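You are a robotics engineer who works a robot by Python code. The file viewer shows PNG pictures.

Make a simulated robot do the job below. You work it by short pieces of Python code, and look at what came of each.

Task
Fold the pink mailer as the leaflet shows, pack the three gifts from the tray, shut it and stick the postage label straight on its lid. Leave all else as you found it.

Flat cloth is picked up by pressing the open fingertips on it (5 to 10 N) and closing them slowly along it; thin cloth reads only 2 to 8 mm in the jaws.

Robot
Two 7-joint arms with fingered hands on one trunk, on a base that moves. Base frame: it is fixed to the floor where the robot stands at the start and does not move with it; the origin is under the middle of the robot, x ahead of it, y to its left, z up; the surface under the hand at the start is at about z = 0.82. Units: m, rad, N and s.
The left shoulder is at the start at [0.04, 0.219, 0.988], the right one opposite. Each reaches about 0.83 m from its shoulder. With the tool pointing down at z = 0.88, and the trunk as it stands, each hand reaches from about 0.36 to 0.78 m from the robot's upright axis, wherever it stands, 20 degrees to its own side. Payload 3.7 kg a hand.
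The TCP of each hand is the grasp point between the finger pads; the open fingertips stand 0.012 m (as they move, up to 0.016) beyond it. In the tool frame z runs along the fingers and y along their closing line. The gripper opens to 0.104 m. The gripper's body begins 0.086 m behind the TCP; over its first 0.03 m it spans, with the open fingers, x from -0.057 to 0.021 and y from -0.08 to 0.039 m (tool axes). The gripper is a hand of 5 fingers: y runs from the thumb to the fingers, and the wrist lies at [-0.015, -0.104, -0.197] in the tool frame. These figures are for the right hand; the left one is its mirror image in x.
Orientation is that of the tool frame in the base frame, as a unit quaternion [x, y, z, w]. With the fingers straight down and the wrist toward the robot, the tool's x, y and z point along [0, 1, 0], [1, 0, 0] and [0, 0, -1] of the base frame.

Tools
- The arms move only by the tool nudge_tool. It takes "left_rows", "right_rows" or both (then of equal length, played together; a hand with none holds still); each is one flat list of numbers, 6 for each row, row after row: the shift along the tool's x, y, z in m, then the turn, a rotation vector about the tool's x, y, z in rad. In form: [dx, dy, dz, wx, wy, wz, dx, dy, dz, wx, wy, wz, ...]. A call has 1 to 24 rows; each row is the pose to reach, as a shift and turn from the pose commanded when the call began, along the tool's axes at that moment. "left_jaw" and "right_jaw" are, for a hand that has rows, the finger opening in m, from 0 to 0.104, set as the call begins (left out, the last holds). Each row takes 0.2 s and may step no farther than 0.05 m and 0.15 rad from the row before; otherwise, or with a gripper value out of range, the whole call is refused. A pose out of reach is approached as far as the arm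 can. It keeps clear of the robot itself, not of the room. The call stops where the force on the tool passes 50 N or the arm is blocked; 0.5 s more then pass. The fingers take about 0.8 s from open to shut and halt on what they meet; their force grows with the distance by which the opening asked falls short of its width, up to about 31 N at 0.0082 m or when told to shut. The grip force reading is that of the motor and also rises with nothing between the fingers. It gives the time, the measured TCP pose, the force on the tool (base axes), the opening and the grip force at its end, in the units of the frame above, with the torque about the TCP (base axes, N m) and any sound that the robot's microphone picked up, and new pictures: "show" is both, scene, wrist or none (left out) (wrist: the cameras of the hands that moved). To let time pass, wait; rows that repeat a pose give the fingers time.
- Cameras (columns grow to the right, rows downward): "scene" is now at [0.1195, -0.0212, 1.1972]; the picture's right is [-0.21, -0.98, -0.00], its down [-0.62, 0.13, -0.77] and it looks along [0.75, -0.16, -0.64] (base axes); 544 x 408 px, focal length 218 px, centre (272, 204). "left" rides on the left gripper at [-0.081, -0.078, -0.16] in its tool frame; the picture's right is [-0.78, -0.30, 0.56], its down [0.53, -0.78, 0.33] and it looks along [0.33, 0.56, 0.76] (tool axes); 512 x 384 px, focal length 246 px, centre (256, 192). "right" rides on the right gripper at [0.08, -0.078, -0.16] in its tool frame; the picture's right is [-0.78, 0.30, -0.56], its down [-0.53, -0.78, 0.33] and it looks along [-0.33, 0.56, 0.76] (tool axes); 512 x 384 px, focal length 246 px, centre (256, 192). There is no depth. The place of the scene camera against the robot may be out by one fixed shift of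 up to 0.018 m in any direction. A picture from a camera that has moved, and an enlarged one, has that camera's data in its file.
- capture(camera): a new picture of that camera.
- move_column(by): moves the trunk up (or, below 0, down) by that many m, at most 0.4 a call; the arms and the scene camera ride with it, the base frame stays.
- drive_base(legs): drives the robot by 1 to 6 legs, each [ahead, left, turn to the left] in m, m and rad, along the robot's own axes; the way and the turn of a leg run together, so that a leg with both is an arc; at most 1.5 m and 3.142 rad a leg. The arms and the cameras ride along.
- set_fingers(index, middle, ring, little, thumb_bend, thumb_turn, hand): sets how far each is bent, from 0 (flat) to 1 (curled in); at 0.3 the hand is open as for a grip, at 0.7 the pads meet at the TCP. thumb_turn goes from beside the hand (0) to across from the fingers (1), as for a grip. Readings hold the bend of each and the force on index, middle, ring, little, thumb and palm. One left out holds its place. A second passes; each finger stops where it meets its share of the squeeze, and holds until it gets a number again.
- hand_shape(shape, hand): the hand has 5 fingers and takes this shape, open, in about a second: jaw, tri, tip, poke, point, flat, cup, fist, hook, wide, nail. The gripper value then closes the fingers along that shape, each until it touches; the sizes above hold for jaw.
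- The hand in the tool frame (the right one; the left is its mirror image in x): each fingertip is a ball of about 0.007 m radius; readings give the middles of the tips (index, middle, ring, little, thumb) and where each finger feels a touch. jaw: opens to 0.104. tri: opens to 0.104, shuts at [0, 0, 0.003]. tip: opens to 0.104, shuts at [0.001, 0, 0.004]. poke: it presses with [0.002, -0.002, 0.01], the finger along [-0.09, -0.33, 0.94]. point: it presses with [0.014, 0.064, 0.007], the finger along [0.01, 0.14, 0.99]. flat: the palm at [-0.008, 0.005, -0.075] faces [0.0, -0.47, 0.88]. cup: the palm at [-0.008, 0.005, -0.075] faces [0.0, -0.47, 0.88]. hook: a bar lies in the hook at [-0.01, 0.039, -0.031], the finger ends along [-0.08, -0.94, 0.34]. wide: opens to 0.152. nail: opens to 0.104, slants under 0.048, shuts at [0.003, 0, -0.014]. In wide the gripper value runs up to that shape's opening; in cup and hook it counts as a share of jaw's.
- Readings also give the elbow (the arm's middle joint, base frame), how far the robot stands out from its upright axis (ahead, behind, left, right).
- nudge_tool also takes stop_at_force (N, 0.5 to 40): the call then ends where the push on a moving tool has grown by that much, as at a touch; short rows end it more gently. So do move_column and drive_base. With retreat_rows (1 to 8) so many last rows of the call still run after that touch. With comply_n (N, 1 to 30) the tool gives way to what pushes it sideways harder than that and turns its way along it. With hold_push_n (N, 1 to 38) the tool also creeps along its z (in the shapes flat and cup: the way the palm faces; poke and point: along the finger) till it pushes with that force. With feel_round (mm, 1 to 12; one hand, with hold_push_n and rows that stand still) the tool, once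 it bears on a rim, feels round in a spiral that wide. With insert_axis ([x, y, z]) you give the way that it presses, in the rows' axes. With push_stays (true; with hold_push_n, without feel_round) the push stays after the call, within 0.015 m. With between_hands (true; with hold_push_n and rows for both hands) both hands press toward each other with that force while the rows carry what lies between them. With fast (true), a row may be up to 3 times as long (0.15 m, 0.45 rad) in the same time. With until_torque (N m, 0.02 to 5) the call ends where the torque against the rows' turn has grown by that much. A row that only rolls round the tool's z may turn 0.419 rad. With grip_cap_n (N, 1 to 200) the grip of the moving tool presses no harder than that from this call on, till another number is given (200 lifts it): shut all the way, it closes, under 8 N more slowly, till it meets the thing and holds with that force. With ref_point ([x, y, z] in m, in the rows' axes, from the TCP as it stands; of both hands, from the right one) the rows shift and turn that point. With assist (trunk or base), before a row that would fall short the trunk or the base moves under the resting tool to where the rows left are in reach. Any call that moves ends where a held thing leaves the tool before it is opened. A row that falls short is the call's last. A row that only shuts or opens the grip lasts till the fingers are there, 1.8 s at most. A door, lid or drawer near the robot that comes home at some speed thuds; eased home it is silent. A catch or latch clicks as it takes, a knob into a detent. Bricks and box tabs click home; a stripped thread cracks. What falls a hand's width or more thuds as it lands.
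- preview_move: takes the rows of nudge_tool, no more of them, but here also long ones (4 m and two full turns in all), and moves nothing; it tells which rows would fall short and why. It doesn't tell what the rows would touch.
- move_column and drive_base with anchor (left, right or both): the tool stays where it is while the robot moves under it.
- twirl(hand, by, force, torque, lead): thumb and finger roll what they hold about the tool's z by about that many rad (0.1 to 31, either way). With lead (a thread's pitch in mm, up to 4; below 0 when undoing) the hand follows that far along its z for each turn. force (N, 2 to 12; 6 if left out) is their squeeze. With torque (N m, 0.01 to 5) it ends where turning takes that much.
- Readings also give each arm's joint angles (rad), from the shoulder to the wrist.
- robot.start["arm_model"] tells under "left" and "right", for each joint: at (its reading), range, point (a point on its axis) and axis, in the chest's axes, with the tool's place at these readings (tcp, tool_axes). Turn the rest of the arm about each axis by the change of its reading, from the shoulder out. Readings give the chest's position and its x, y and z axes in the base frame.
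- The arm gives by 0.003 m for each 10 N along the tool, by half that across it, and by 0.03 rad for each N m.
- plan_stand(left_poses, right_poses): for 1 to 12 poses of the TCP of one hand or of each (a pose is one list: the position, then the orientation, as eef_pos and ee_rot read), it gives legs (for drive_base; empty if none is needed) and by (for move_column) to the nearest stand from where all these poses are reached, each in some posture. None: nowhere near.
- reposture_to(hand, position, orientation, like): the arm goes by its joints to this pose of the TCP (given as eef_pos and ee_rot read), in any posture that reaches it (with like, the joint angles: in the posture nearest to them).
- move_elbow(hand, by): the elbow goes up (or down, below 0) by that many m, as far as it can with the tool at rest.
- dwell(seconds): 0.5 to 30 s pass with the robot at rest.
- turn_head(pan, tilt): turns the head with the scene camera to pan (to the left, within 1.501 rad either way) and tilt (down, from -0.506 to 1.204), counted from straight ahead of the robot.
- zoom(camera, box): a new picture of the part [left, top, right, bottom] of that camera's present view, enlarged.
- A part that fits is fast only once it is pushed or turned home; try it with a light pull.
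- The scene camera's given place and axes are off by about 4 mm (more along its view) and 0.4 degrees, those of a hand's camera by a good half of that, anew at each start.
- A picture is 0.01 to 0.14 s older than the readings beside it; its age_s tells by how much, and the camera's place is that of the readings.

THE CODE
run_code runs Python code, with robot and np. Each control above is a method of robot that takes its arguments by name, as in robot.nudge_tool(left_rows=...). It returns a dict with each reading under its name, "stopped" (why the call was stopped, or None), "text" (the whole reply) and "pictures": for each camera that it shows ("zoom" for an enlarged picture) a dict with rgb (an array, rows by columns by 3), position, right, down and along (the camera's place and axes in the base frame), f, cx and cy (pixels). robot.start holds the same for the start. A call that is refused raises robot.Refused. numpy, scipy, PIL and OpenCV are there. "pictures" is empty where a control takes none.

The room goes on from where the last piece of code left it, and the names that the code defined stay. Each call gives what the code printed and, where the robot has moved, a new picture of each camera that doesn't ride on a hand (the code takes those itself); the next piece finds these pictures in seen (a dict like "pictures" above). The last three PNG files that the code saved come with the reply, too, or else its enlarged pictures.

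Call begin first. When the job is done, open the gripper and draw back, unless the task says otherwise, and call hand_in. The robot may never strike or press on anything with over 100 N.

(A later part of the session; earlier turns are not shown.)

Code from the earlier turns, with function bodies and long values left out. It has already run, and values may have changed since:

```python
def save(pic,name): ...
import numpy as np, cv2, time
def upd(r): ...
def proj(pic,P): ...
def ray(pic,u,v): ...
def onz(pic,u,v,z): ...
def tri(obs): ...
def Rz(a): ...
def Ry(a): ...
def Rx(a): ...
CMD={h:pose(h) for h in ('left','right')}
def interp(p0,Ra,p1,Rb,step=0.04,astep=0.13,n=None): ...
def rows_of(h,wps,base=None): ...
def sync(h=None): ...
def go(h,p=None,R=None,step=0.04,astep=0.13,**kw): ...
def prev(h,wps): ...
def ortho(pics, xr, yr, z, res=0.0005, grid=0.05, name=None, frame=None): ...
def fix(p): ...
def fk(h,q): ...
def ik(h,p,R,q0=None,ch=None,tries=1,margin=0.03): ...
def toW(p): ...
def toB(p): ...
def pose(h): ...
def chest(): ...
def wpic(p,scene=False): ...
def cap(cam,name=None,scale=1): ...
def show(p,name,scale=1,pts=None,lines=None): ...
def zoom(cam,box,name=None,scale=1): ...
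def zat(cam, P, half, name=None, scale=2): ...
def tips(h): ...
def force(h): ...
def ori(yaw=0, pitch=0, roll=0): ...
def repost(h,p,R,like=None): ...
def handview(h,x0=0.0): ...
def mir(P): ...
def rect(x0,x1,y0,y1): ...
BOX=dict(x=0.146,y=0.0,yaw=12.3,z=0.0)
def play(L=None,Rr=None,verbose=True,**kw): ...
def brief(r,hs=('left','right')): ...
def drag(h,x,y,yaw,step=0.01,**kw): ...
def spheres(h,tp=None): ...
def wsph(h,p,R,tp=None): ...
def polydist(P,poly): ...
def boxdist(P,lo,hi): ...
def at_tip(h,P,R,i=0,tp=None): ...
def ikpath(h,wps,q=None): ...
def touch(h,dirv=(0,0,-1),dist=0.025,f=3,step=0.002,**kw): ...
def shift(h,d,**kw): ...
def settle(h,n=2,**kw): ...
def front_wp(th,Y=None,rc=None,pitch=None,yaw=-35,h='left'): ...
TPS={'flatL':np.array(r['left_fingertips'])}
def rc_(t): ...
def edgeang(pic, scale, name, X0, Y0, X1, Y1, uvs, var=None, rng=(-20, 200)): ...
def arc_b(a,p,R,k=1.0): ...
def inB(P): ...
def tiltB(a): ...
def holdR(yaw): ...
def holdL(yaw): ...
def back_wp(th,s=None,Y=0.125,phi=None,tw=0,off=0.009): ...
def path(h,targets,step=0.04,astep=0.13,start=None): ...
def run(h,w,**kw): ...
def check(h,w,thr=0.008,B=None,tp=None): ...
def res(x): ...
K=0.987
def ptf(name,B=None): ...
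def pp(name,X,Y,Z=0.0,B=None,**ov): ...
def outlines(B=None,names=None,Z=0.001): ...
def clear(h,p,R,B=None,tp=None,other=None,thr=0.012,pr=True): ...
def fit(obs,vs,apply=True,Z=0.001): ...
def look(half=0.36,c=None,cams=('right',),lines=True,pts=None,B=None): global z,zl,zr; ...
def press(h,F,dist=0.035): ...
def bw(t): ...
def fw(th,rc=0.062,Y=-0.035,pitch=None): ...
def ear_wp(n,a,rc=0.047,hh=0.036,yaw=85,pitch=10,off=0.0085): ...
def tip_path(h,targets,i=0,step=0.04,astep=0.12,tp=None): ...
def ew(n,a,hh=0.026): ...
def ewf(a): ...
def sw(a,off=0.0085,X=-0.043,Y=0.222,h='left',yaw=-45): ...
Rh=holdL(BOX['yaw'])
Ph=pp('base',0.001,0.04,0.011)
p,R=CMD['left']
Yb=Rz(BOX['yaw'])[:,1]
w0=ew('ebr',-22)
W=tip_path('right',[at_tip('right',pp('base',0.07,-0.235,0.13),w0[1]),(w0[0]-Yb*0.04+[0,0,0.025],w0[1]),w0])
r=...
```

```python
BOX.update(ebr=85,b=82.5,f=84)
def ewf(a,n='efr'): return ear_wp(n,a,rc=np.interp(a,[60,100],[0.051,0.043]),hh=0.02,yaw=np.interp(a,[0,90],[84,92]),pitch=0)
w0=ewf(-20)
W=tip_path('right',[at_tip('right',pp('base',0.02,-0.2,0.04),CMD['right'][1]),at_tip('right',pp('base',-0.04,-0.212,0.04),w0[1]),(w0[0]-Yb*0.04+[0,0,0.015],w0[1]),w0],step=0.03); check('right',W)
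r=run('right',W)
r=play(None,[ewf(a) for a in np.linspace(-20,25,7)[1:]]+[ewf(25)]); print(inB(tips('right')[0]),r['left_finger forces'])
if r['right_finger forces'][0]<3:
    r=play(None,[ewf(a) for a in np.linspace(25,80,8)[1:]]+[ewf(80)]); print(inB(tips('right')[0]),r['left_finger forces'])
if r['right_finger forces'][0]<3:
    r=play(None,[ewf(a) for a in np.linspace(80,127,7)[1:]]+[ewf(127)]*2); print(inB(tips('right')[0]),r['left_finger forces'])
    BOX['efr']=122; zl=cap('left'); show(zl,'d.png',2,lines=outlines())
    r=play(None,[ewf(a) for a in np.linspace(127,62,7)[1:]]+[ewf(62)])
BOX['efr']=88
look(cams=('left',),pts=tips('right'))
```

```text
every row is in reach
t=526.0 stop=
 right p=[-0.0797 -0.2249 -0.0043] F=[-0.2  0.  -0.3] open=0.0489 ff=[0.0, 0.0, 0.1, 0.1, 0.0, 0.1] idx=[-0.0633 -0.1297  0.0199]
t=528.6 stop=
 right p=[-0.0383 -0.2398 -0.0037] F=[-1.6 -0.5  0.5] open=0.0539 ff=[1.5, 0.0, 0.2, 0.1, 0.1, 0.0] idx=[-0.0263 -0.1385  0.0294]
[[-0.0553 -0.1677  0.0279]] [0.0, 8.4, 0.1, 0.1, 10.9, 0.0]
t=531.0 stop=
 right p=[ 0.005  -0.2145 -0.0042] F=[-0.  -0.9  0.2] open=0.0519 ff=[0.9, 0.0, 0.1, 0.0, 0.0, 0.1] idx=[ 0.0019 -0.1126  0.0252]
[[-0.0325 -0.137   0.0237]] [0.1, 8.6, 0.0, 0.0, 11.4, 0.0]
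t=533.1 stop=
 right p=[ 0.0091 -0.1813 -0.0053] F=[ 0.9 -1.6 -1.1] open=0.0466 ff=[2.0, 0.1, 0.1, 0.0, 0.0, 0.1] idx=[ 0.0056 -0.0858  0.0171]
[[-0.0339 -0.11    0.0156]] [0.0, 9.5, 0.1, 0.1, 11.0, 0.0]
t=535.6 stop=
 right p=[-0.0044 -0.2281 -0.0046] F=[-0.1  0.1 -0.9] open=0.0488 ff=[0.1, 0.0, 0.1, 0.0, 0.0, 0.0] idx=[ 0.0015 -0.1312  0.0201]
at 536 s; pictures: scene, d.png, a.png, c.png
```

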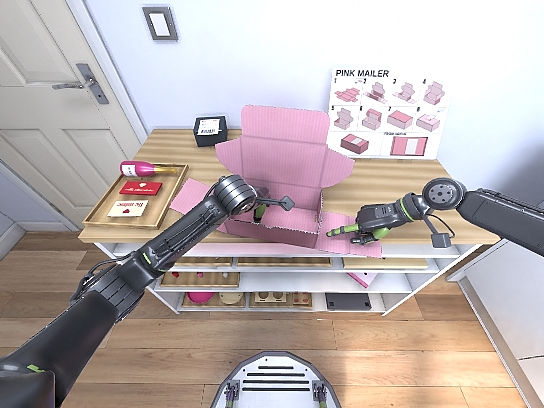

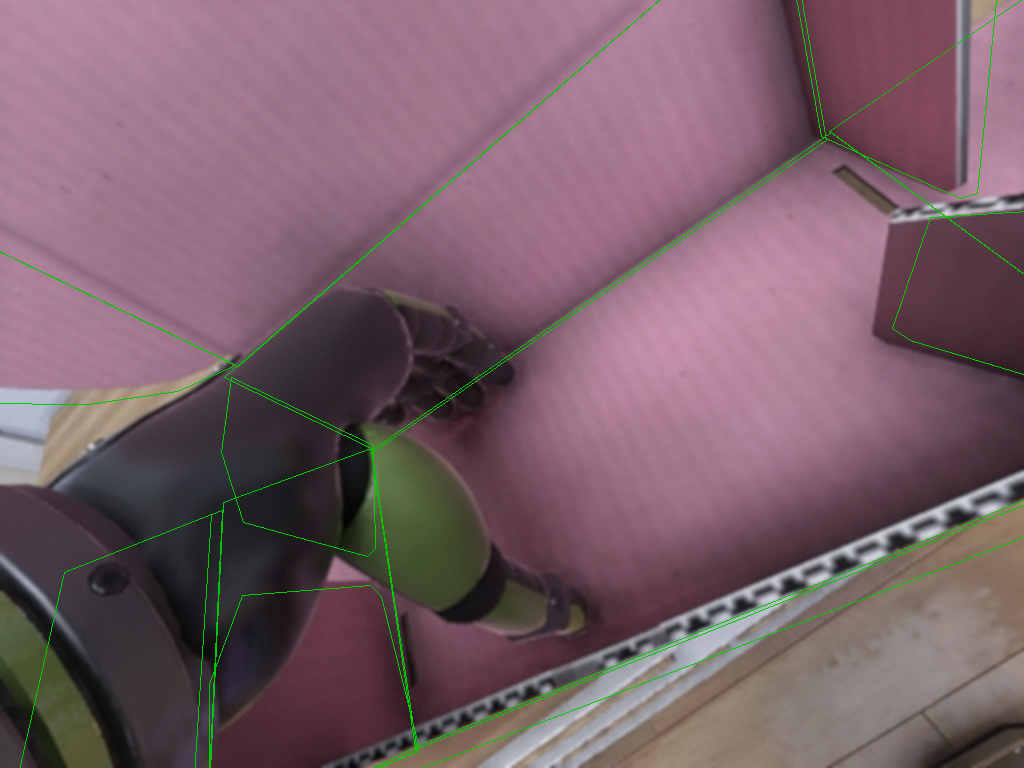

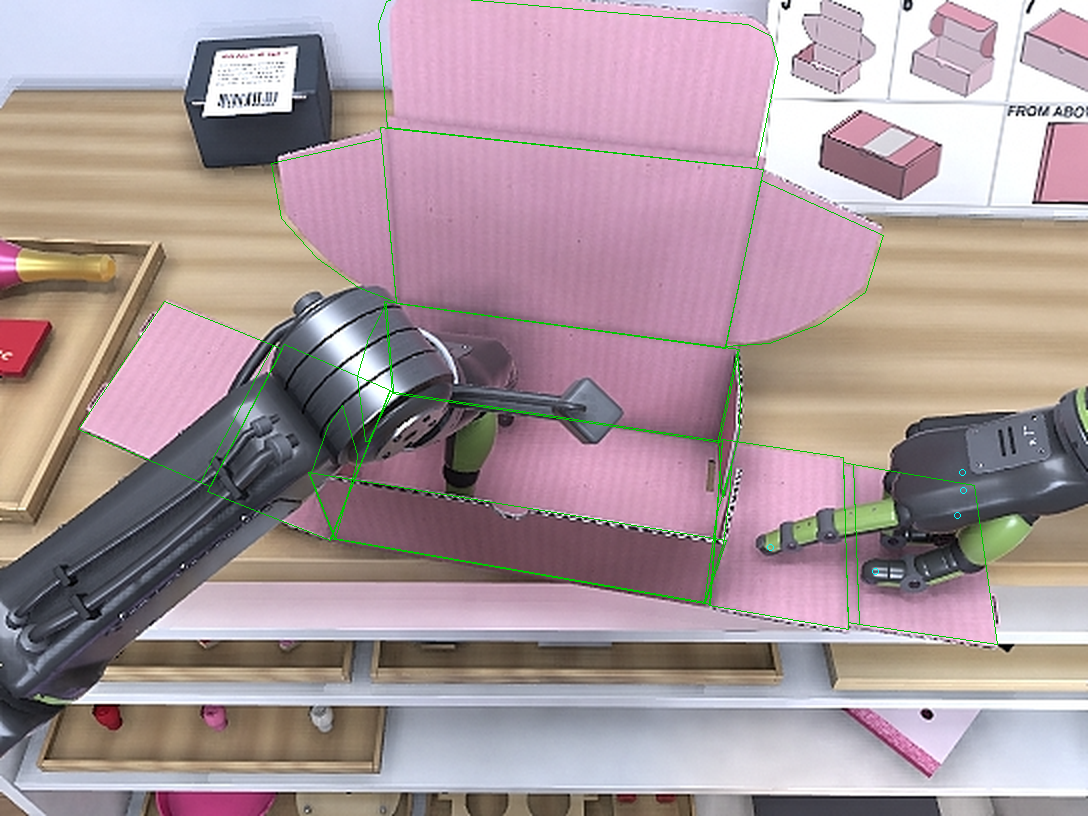

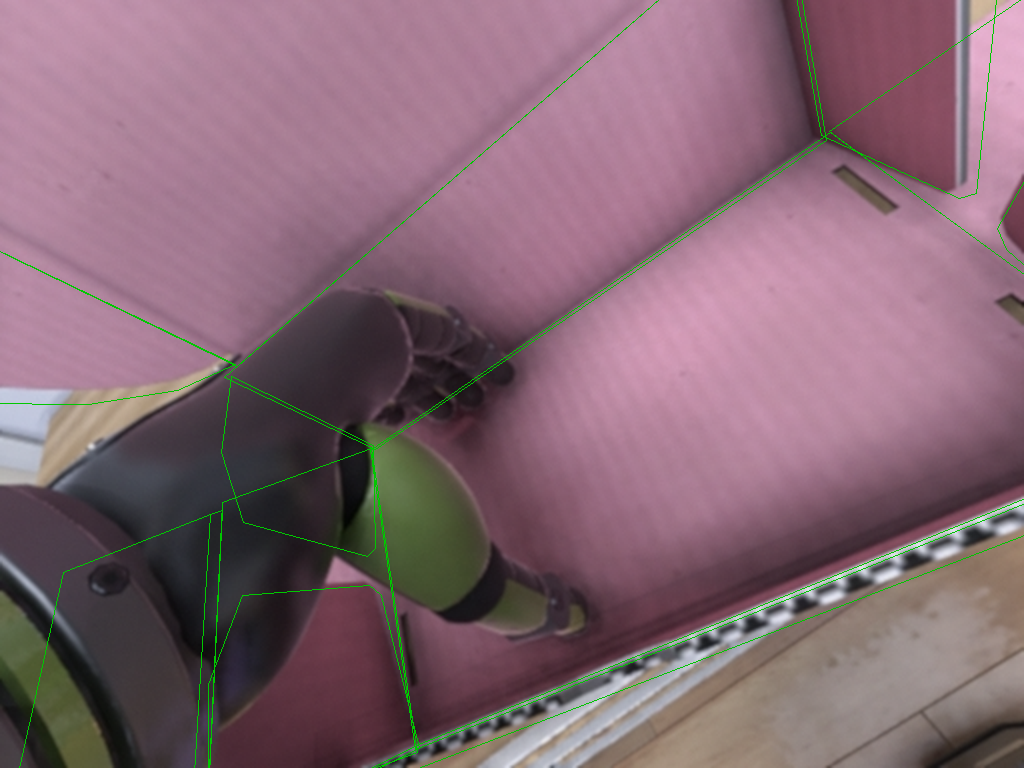

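```python
BOX.update(efr=87)
def swr(a,off=0.0085):
    X=np.interp(a,[0,20,60],[-0.043,-0.04,-0.01]); Y=np.interp(a,[0,30,70],[0.222,0.22,0.2])
    return at_tip('right',pp('sor',X,-Y,-off,sor=a),ori(np.interp(a,[0,30,70],[45,48,68]),np.interp(a,[0,50,90],[41,27,22])),0,TPS['ptR'])
w0=swr(0,off=0.02)
pre=(w0[0]+[-0.045,-0.02,0],w0[1])
W=tip_path('right',[at_tip('right',pp('base',-0.06,-0.2,0.06),CMD['right'][1]),at_tip('right',pp('base',-0.11,-0.25,0.065),w0[1]),pre,w0],step=0.03); check('right',W)
for a in (5,25,50,70,88): clear('right',*swr(a),B=dict(BOX,sor=a),thr=0.008)
r=run('right',W); print(r['right_joint angles'],r['left_finger forces'])
if not r['bad']:
    r=play(None,[swr(a) for a in np.linspace(0,25,7)]+[swr(25)]); print(inB(tips('right')[0]),r['left_finger forces'])
    r=play(None,[swr(a) for a in np.linspace(25,65,10)[1:]]+[swr(65)]); print(inB(tips('right')[0]),r['left_finger forces'])
BOX['sor']=62
look(cams=('left','right'),pts=tips('right'))
```

```text
15 [-0.0538 -0.2396 -0.1013] sir:index1 4
every row is in reach
sor:indextip 6 spr:indextip 2 sir:index1 -5
sor:indextip 5 spr:indextip 1 sir:indextip 1
sor:indextip 0 spr:indextip 0 sir:indextip 3
sor:indextip -0 spr:indextip 5
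efr:indextip 2 sor:indextip -0 spr:indextip 4
t=540.5 stop=
 right p=[-0.0575 -0.2406 -0.1008] F=[0.5 0.1 0.1] open=0.0488 ff=[0.0, 0.1, 0.1, 0.1, 0.0, 0.1] idx=[-0.0268 -0.1911 -0.0192]
[-0.333, 0.408, 0.218, 1.655, 1.888, -0.932, -1.618] [0.0, 7.1, 0.1, 0.0, 12.3, 0.1]
t=542.7 stop=
 right p=[-0.055  -0.2455 -0.041 ] F=[ 0.3 -0.7 -0.3] open=0.0460 ff=[0.8, 0.0, 0.0, 0.1, 0.0, 0.1] idx=[-0.0197 -0.1894  0.0292]
[[-0.0393 -0.2165  0.0277]] [0.1, 8.2, 0.0, 0.0, 11.2, 0.1]
t=545.3 stop=
 right p=[-0.0038 -0.2191  0.0036] F=[ 1.8 -0.8 -2.5] open=0.0538 ff=[4.5, 0.1, 0.0, 0.1, 0.0, 0.0] idx=[ 0.0126 -0.1407  0.075 ]
[[-0.0167 -0.1626  0.0735]] [0.1, 9.3, 0.0, 0.0, 11.0, 0.0]
at 545 s; pictures: scene, a.png, b.png, c.png
```

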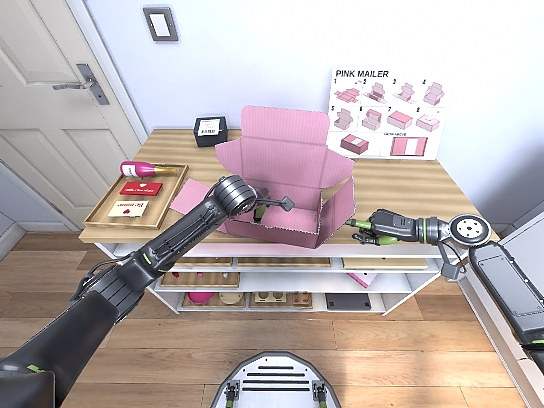

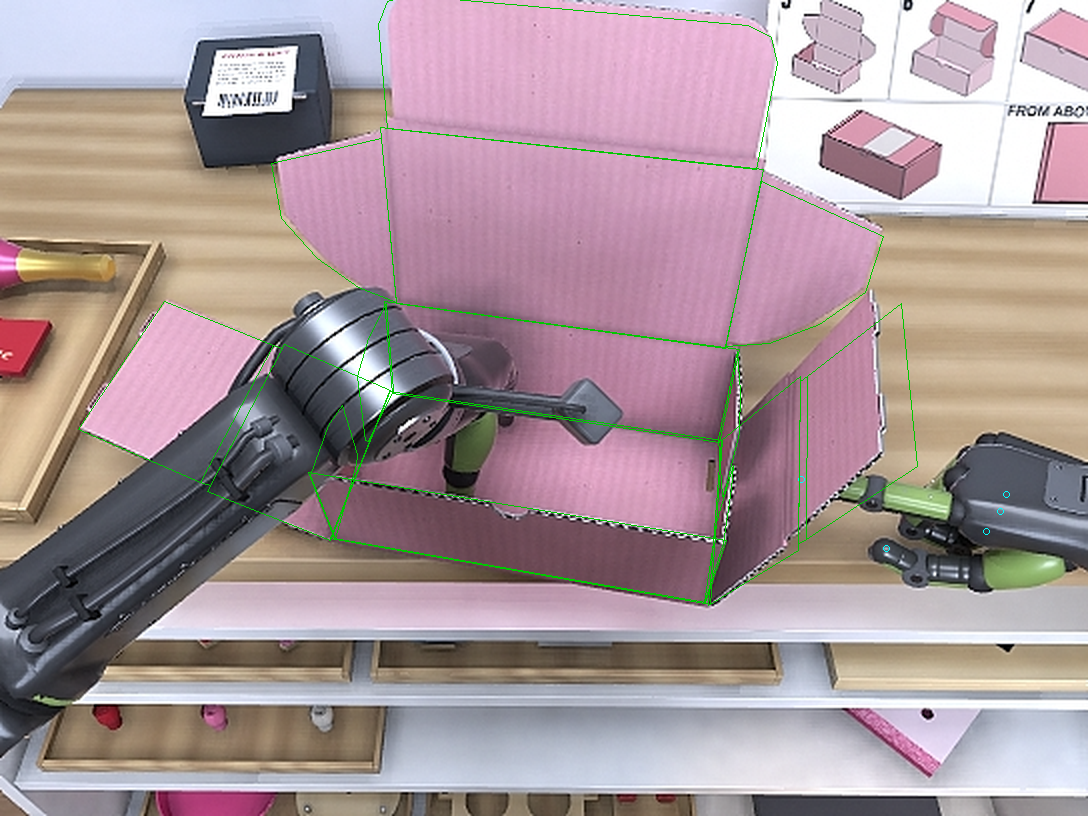

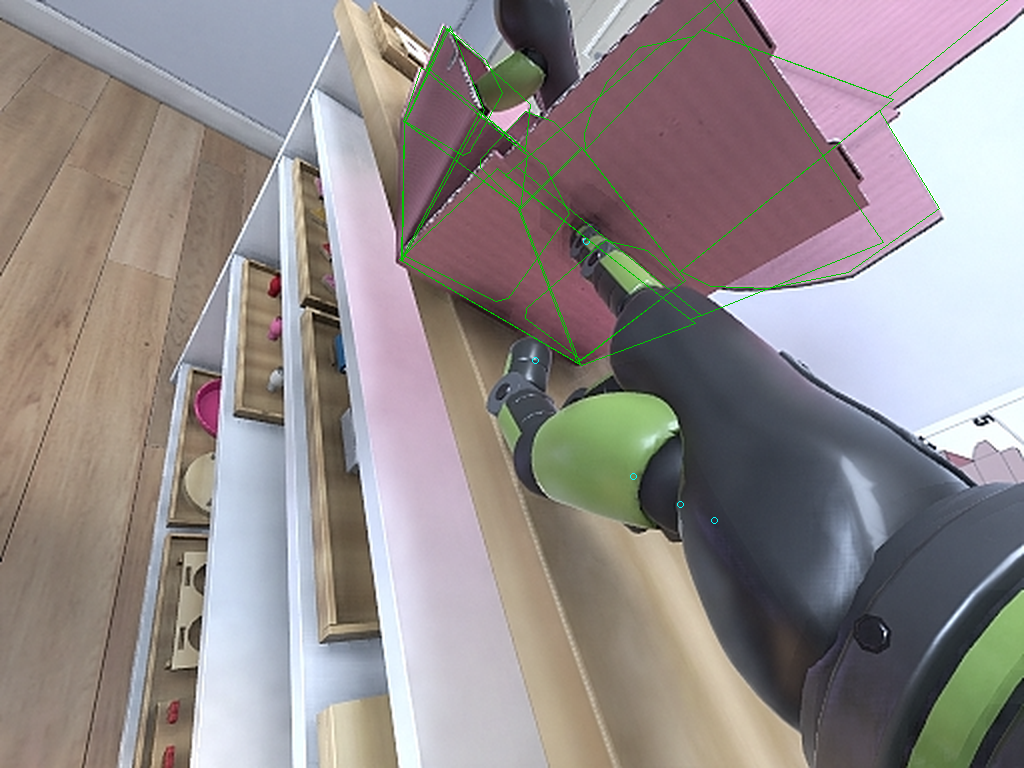

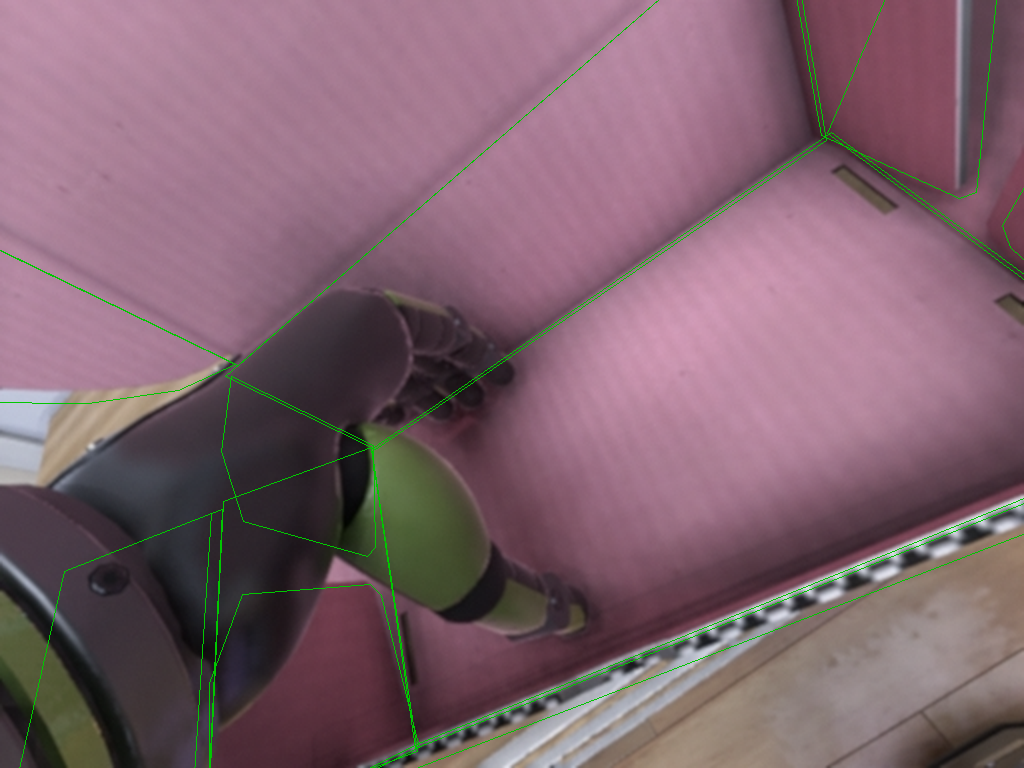

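```python
def swr2(a,Y=0.192,off=0.0085): return at_tip('right',pp('sor',-0.005,-Y,-off,sor=a),ori(BOX['yaw']+85,np.interp(a,[40,90],[27,20])),0,TPS['ptR'])
r=play(None,[swr(a) for a in (58,50,42,35)])
r=go('right',*swr2(35),step=0.015)
r=play(None,[swr2(a) for a in np.linspace(35,72,8)[1:]]+[swr2(72)]); print(inB(tips('right')[0]),r['left_finger forces'])
if r['right_finger forces'][0]<4.5:
    r=play(None,[swr2(a) for a in np.linspace(72,89,6)[1:]]+[swr2(89)]*2); print(inB(tips('right')[0]),r['left_finger forces'])
BOX['sor']=88
look(cams=('left','right'),pts=tips('right'))
```

```text
t=546.6 stop=
 right p=[-0.0447 -0.2421 -0.0236] F=[-0.3  0.7 -1.1] open=0.0466 ff=[0.0, 0.1, 0.0, 0.0, 0.0, 0.0] idx=[-0.011  -0.1804  0.043 ]
t=547.9 stop=
 right p=[ 0.0094 -0.2399 -0.0285] F=[-2.9 -0.4  8.6] open=0.0480 ff=[0.0, 9.1, 0.0, 0.0, 0.1, 0.1] idx=[ 0.0174 -0.1657  0.0357]
t=550.0 stop=
 right p=[ 0.0128 -0.2142  0.0026] F=[-0.8 -1.6  0.3] open=0.0436 ff=[1.1, 0.0, 0.1, 0.0, 0.0, 0.1] idx=[ 0.0235 -0.1382  0.0544]
[[-0.0065 -0.1581  0.0529]] [0.1, 8.9, 0.1, 0.1, 11.0, 0.0]
t=551.9 stop=
 right p=[ 0.0155 -0.1984  0.011 ] F=[-0.6 -0.4 -0.5] open=0.0547 ff=[1.1, 0.0, 0.0, 0.1, 0.0, 0.1] idx=[ 0.0254 -0.1136  0.0762]
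[[-0.0093 -0.1336  0.0747]] [0.0, 9.1, 0.0, 0.1, 11.1, 0.0]
at 552 s; pictures: scene, a.png, b.png, c.png
```

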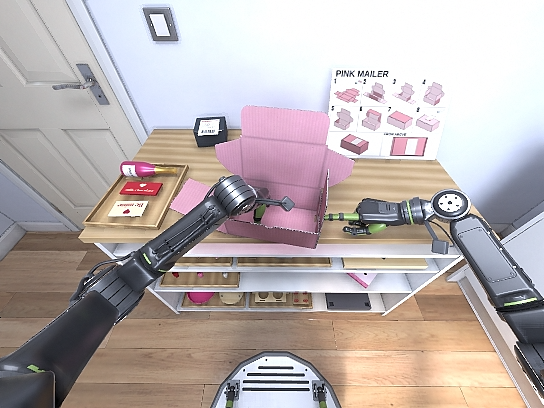

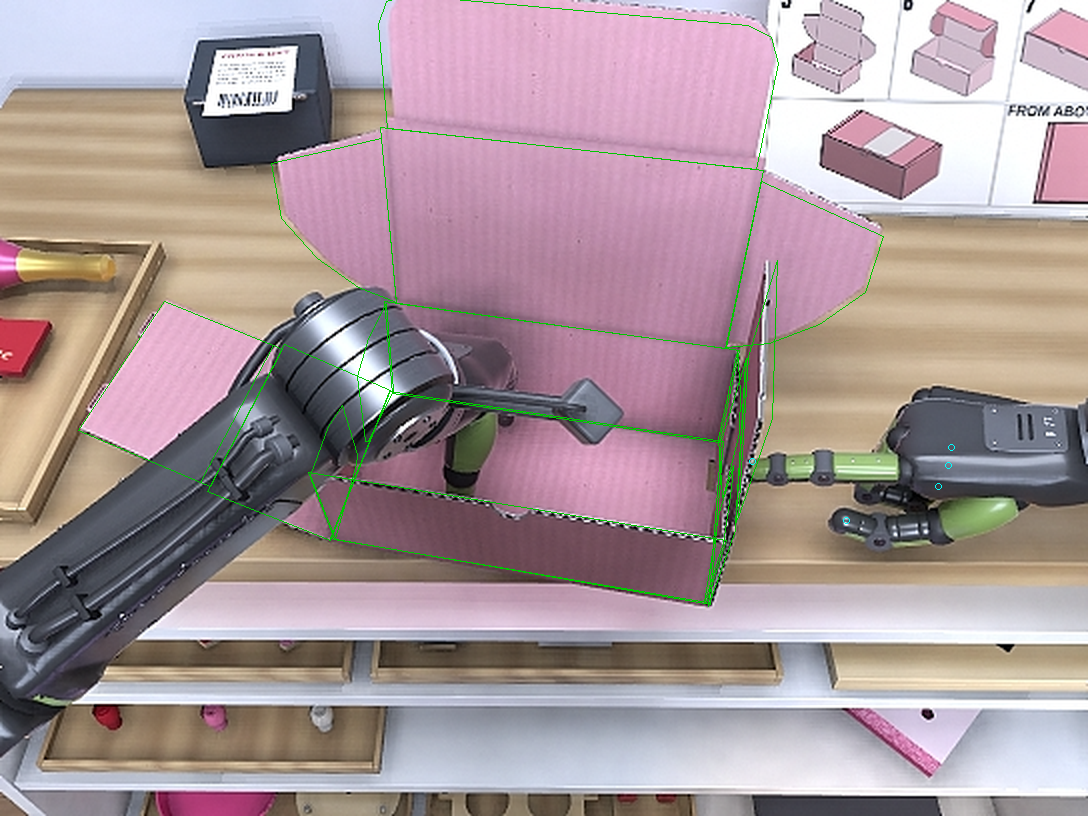

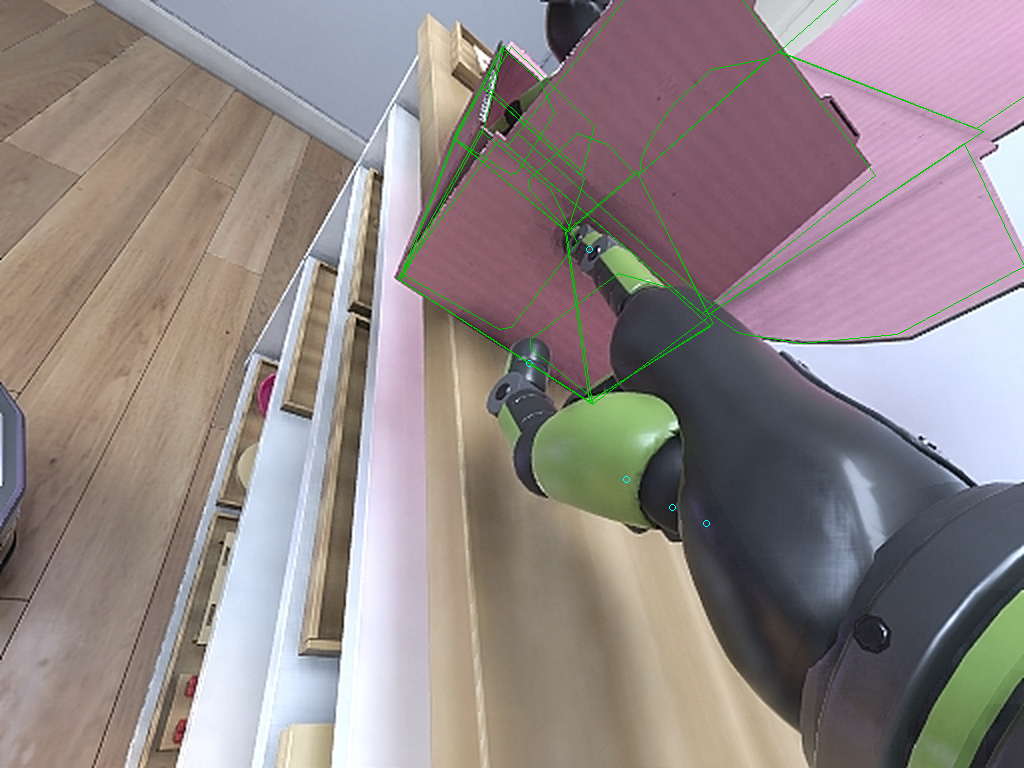

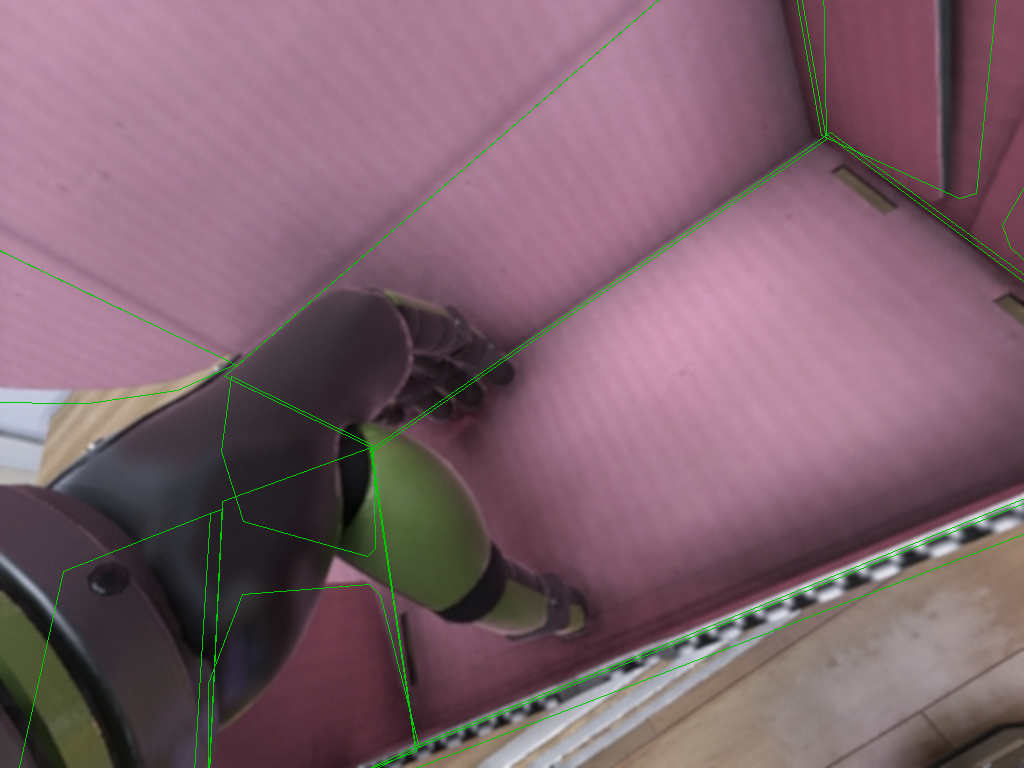

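```python
r=play(None,[swr2(a) for a in (82,74,66,58,52)])
r=shift('right',-Yb*0.10+[0,0,0.03])
upd(robot.hand_shape(shape='jaw',hand='right')); r=settle('right',4,right_jaw=0.085); print(r['right_fingertips'])
def jawtips(h,o):
    y=o/2+0.007
    t=np.array([[0.006,y,0.004],[-0.011,y,0.004],[-0.027,y+0.001,0.0],[-0.043,min(y+0.003,0.05),-0.013],[0,-y-0.0008,0.003]])
    return t*[-1,1,1] if h=='left' else t
def roll_wp(h,g,so=90,r_=0.058,ut=0.011,zt=0.034,o=None,X=-0.008):
    s='l' if h=='left' else 'r'; sg=1 if s=='l' else -1
    ov={'so'+s:so,'sp'+s:g/2,'si'+s:g/2}
    F=inB(pp('si'+s,0,sg*(0.2155+r_),-0.0085,**ov))[0]; Fu=sg*F[1]-0.1245*K; Fz=F[2]
    du,dz=ut-Fu,Fz-zt
    if o is None: o=np.clip(np.hypot(du,dz)-0.015,0,0.085)
    d=o+0.015
    pitch=np.clip(np.degrees(np.arccos(np.clip(du/d,-1,1)))*(1 if dz>0 else -1),-5,52)
    R=ori(BOX['yaw']-sg*90,pitch); Rb,tb=ptf('base')
    P=Rb@np.array([X,F[1],F[2]])+tb
    return P-R@np.array([0,o/2+0.007,0.004]),R,o,pitch,ov
for g,so in ((0,50),(0,70),(0,90),(30,90),(60,90),(80,90),(95,90),(110,90),(125,90),(140,90),(155,90),(168,90),(178,90)):
    p,R,o,pt,ov=roll_wp('right',g,so); tp=jawtips('right',o); e,q,el=ik('right',p,R)
    print(g,so,'o %.3f pitch %.0f'%(o,pt),inB(p+R@tp[4])[0],'%.3f'%e,end=' '); clear('right',p,R,B=dict(BOX,**ov),tp=tp,thr=0.006)
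    s=clear('left',*pose('left'),B=dict(BOX,**ov),pr=False,thr=0.02); print('     L',[x for x in s.split(' ') if x.startswith(('sir','sor','other'))], s[s.find('sir'):][:16] if 'sir' in s else '')
BOX['sor']=55
look(cams=('left','right'))
```

```text
t=553.4 stop=
 right p=[ 0.0138 -0.2322 -0.0073] F=[ 2.4 -7.2 10.9] open=0.0528 ff=[16.7, 0.1, 0.0, 0.0, 0.0, 0.1] idx=[ 0.0238 -0.1569  0.066 ]
t=554.5 stop=
 right p=[-0.0071 -0.329   0.0162] F=[-0.1  1.2 -0.2] open=0.0489 ff=[0.0, 0.0, 0.1, 0.0, 0.0, 0.0] idx=[ 0.0025 -0.2518  0.0786]
t=556.9 stop=
 right p=[-0.0076 -0.3296  0.0161] F=[-0.3 -0.1  0.3] open=0.0853 ff=[0.1, 0.0, 0.0, 0.1, 0.0, 0.1] idx=[-0.0005 -0.2837  0.033 ]
[[0.0057, 0.0489, 0.0042], [-0.0108, 0.0492, 0.004], [-0.0261, 0.0498, -0.0001], [-0.0426, 0.0507, -0.0159], [-0.0005, -0.0514, 0.0029]]
0 50 o 0.085 pitch 52 [-0.008  -0.2862  0.0292] 0.000 sir:middle2 -1
     L [] 
0 70 o 0.085 pitch 52 [-0.008  -0.2434  0.0573] 0.000 sir:indextip -0
     L [] 
0 90 o 0.085 pitch 52 [-0.008  -0.1936  0.069 ] 0.000 sir:indextip -0
     L [] 
30 90 o 0.085 pitch 52 [-0.008  -0.1622  0.0654] 0.000 sir:indextip -0
     L [] 
60 90 o 0.085 pitch 52 [-0.008  -0.1366  0.0469] 0.000 efr:thumbtip 3 sor:thumbtip 4 sir:indextip 0
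     L [] 
80 90 o 0.085 pitch 46 [-0.008  -0.1345  0.0361] 0.000 efr:thumbtip 1 sor:thumbtip 2 sir:middletip -0
     L [] 
95 90 o 0.078 pitch 38 [-0.008  -0.1343  0.0349] 0.000 efr:thumbtip 1 sor:thumbtip 2 sir:indextip -0
     L [] 
110 90 o 0.069 pitch 30 [-0.008  -0.1342  0.035 ] 0.000 efr:thumbtip 1 sor:thumbtip 2 sir:indextip 0
     L [] 
125 90 o 0.058 pitch 21 [-0.008  -0.1341  0.035 ] 0.000 efr:thumbtip 1 sor:thumbtip 2 sir:indextip 0
     L [] 
140 90 o 0.047 pitch 12 [-0.008  -0.1339  0.035 ] 0.000 efr:thumbtip 1 sor:thumbtip 2 sir:indextip 0
     L [] 
155 90 o 0.034 pitch 3 [-0.008  -0.1337  0.035 ] 0.000 efr:thumbtip 1 sor:thumbtip 1 sir:indextip 0
     L [] 
168 90 o 0.023 pitch -5 [-0.008  -0.1337  0.0341] 0.000 efr:thumbtip 1 sor:thumbtip 1 sir:indextip 0
     L [] 
178 90 o 0.014 pitch -5 [-0.008  -0.1344  0.0301] 0.000 efr:thumbtip 1 sor:thumbtip 2 sir:indextip 0
     L []
at 557 s; pictures: scene, a.png, b.png, c.png
```

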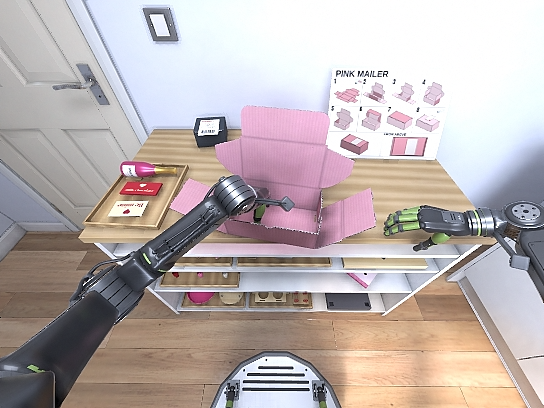

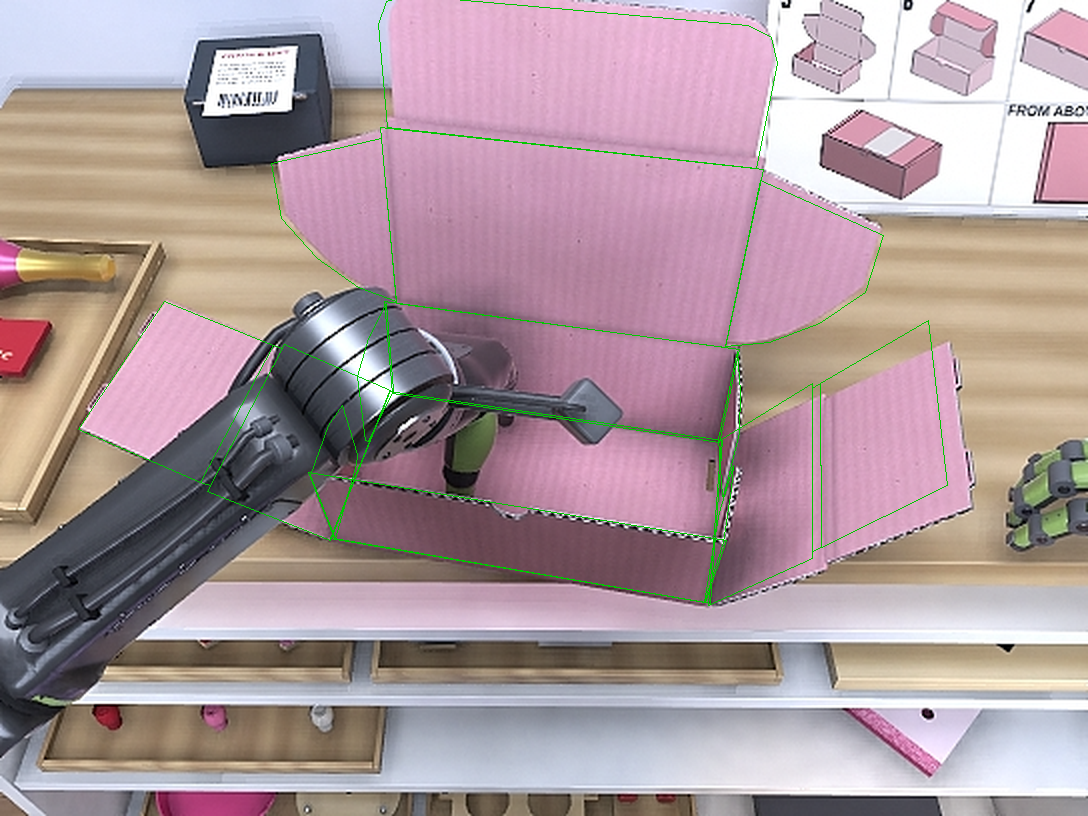

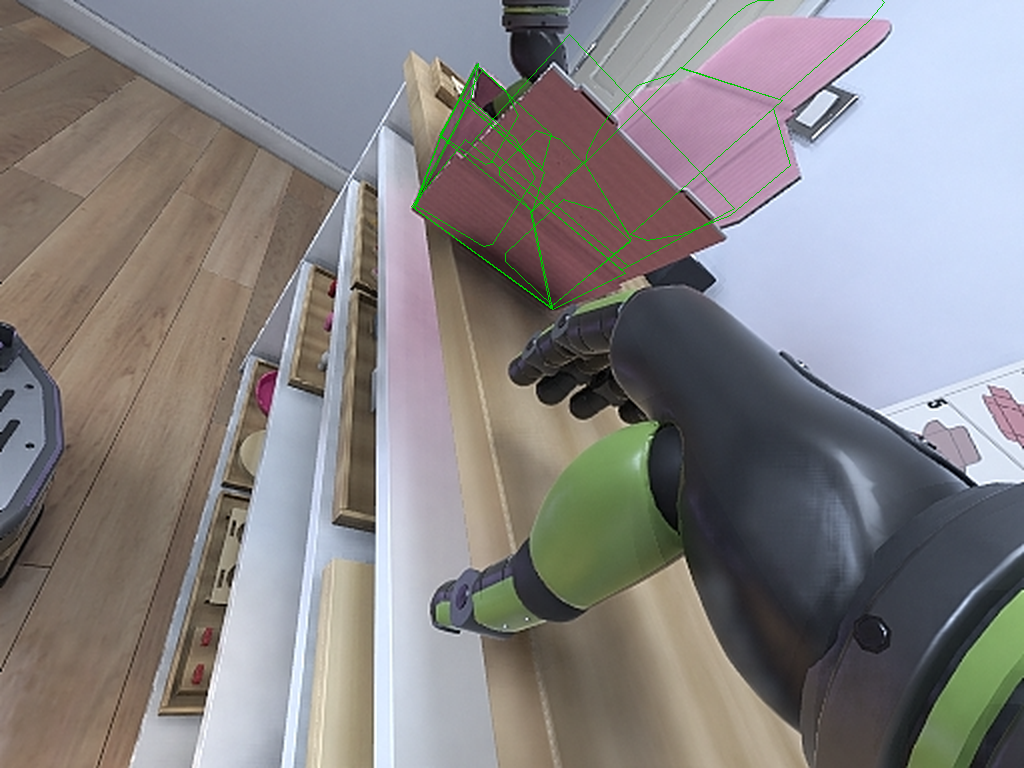

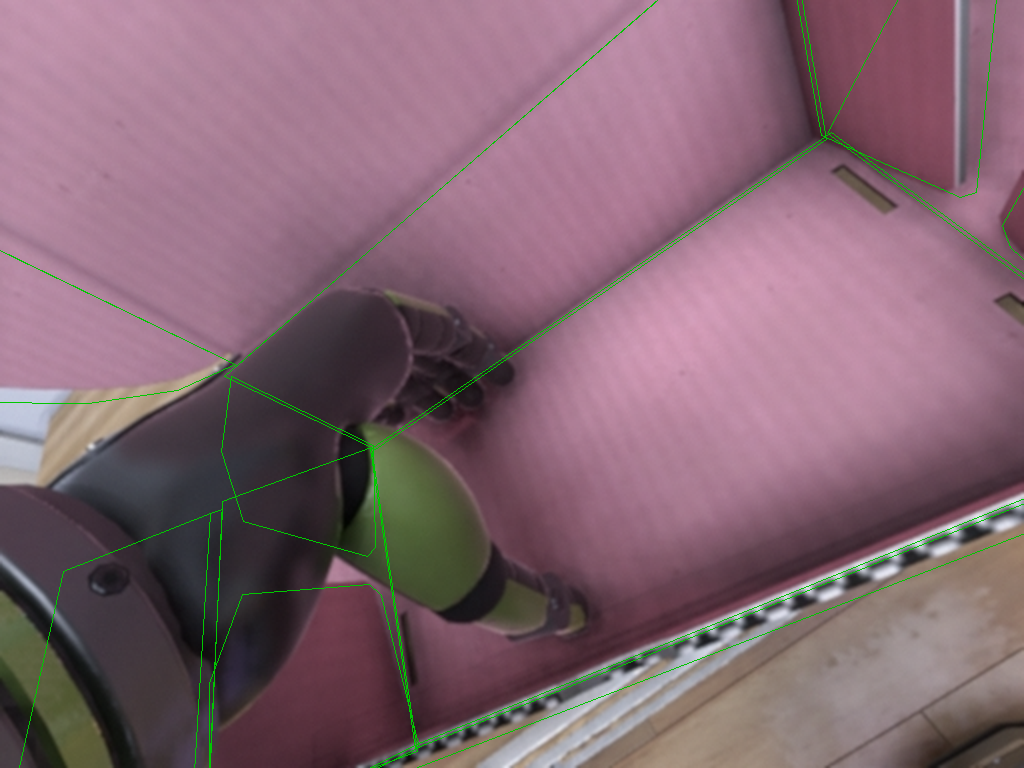

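```python
BOX['sor']=46
def rw(h,g,so=90,**k): return roll_wp(h,g,so,**k)[:2]
w0=rw('right',0,43)
W=path('right',[(CMD['right'][0]+[-0.01,-0.01,0.05],CMD['right'][1]),(w0[0]-Yb*0.035+[0,0,0.005],w0[1]),w0],step=0.02); check('right',W,thr=0.006)
r=run('right',W)
w=[rw('right',np.interp(s,[50,88],[0,14]),s) for s in np.linspace(43,88,12)[1:]]
r=play(None,w+[w[-1]]); print(r['left_finger forces'])
BOX.update(sor=88,spr=7,sir=7)
look(cams=('left','right'),pts=tips('right'))
```

```text
8 [ 0.001  -0.2477  0.059 ] sir:middle2 5
every row is in reach
t=559.0 stop=
 right p=[-0.0012 -0.2508  0.0601] F=[ 0.3 -0.  -0.1] open=0.0856 ff=[0.0, 0.0, 0.0, 0.1, 0.1, 0.0] idx=[-0.0006 -0.2168  0.096 ]
t=561.9 stop=
 right p=[ 0.0211 -0.1381  0.1143] F=[-0.1  0.4 -0.2] open=0.0861 ff=[0.4, 0.0, 0.0, 0.1, 0.1, 0.0] idx=[ 0.0205 -0.1037  0.1514]
[0.0, 9.2, 0.0, 0.0, 11.1, 0.1]
at 562 s; pictures: scene, a.png, b.png, c.png
```

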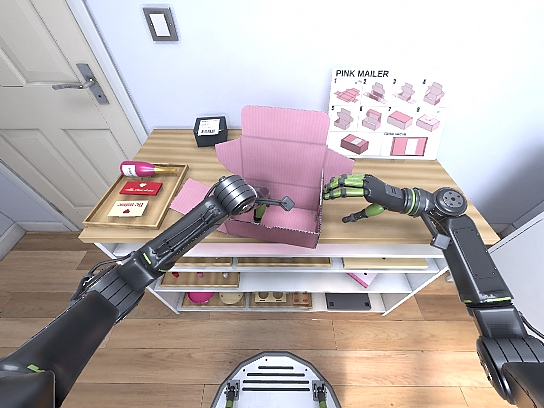

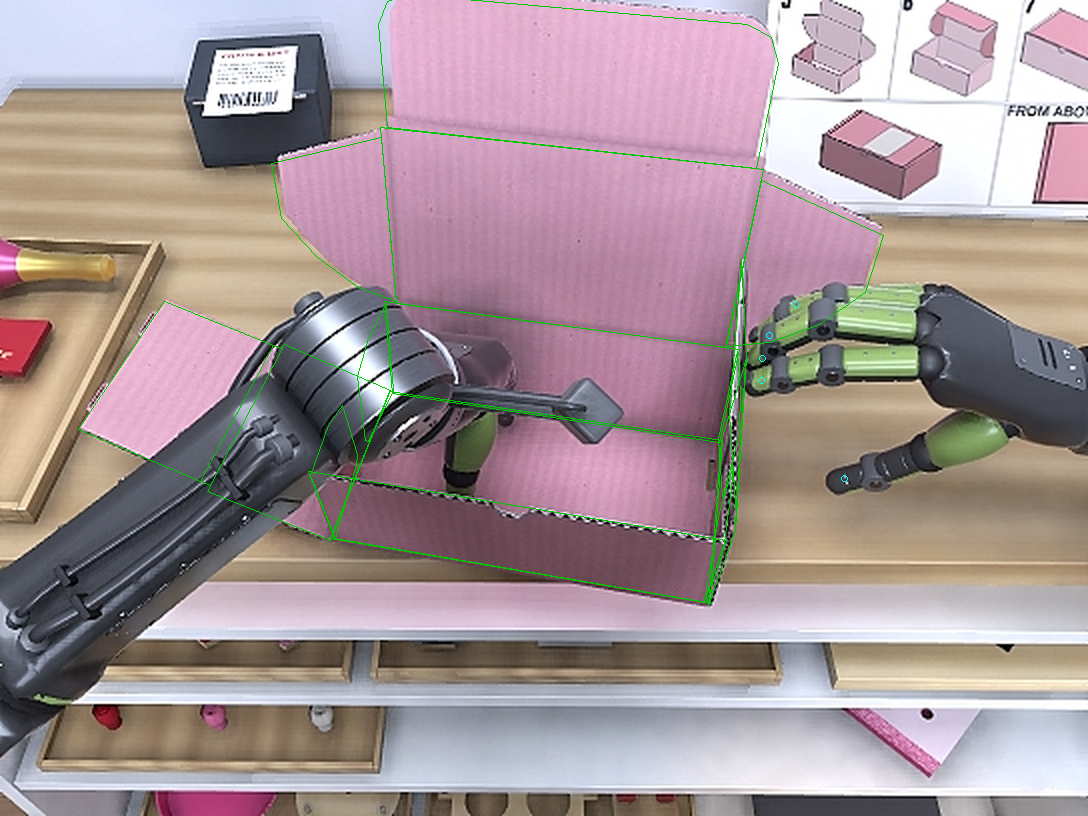

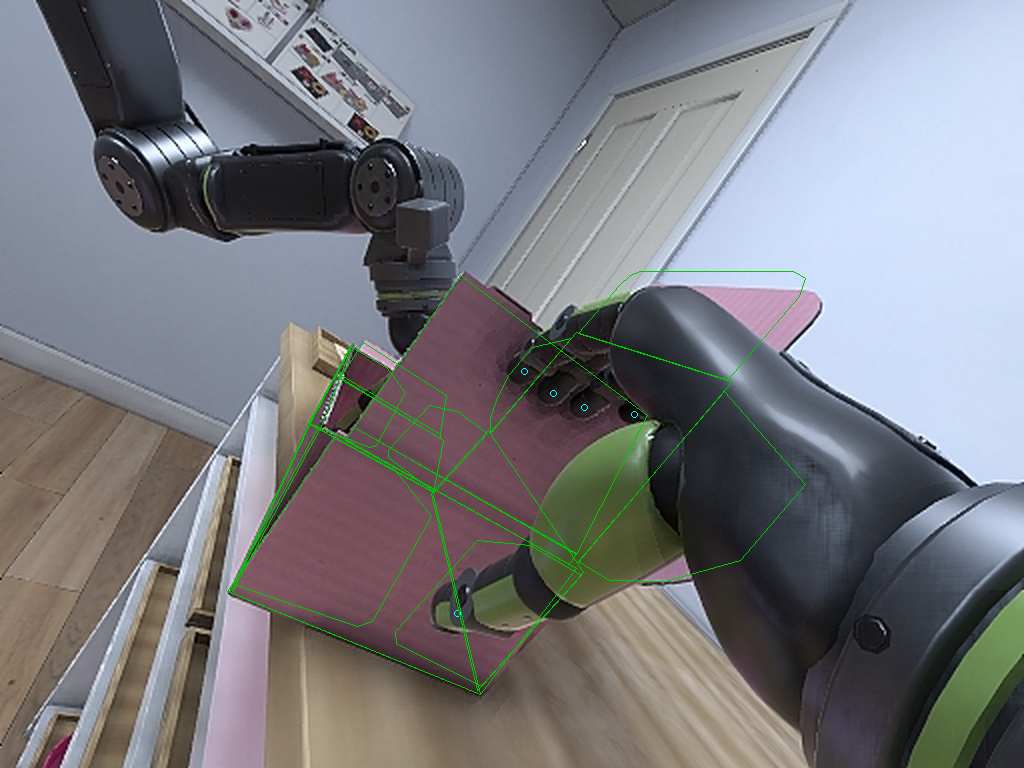

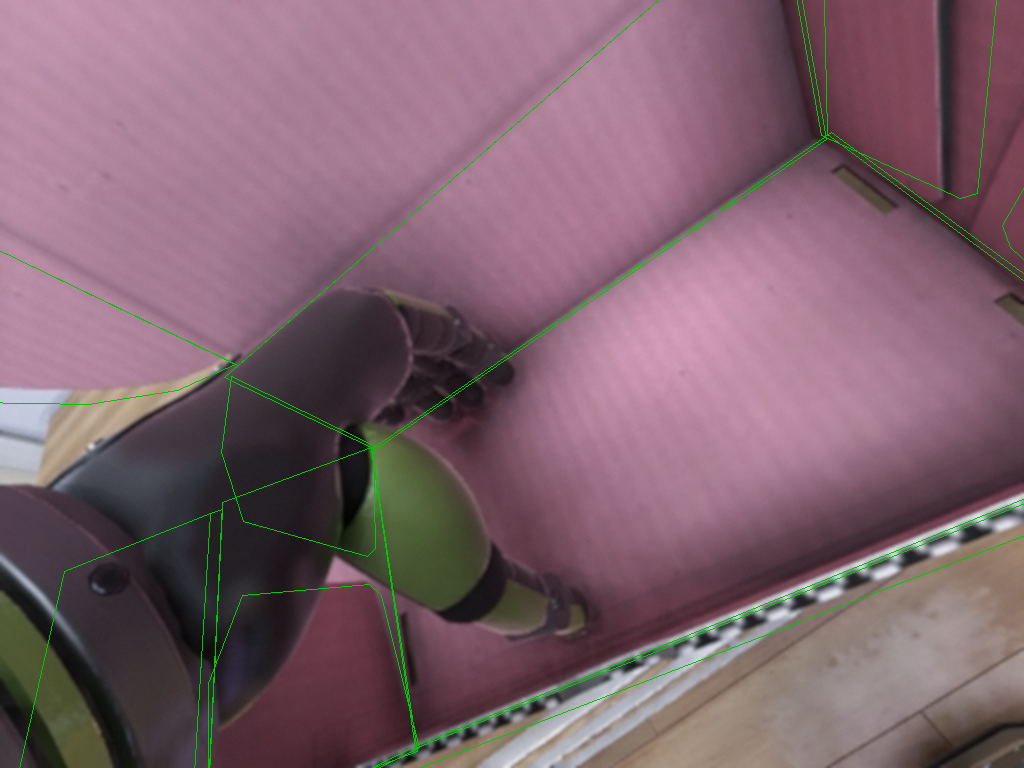

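```python
w=[rw('right',g,90,r_=0.056) for g in np.linspace(14,50,8)[1:]]
r=play(None,w+[w[-1]]); print(r['left_finger forces'],inB(tips('right')[[1,4]]))
w=[rw('right',g,90,r_=0.056,o=0.085) for g in np.linspace(50,82,7)[1:]]
r=play(None,w+[w[-1]]); print(r['left_finger forces'],inB(tips('right')[[1,4]]))
BOX.update(sor=90,spr=41,sir=41)
look(cams=('left','right'),pts=tips('right'))
```

```text
t=563.9 stop=
 right p=[ 0.0271 -0.1006  0.0984] F=[-0.8 -1.4  1.5] open=0.0878 ff=[0.1, 1.5, 0.0, 0.0, 0.0, 0.0] idx=[ 0.0283 -0.0656  0.1351]
[0.0, 9.3, 0.0, 0.0, 10.7, 0.0] [[ 0.0008 -0.0869  0.1331]
 [-0.0096 -0.1498  0.0546]]
t=565.8 stop=
 right p=[ 0.0293 -0.0861  0.0741] F=[ 0.2 -0.3  2.3] open=0.0858 ff=[0.4, 1.6, 0.0, 0.1, 0.0, 0.0] idx=[ 0.0304 -0.0498  0.1083]
[0.0, 9.1, 0.0, 0.0, 11.3, 0.0] [[ 0.001  -0.0688  0.1065]
 [-0.0102 -0.1388  0.0331]]
at 566 s; pictures: scene, a.png, b.png, c.png
```

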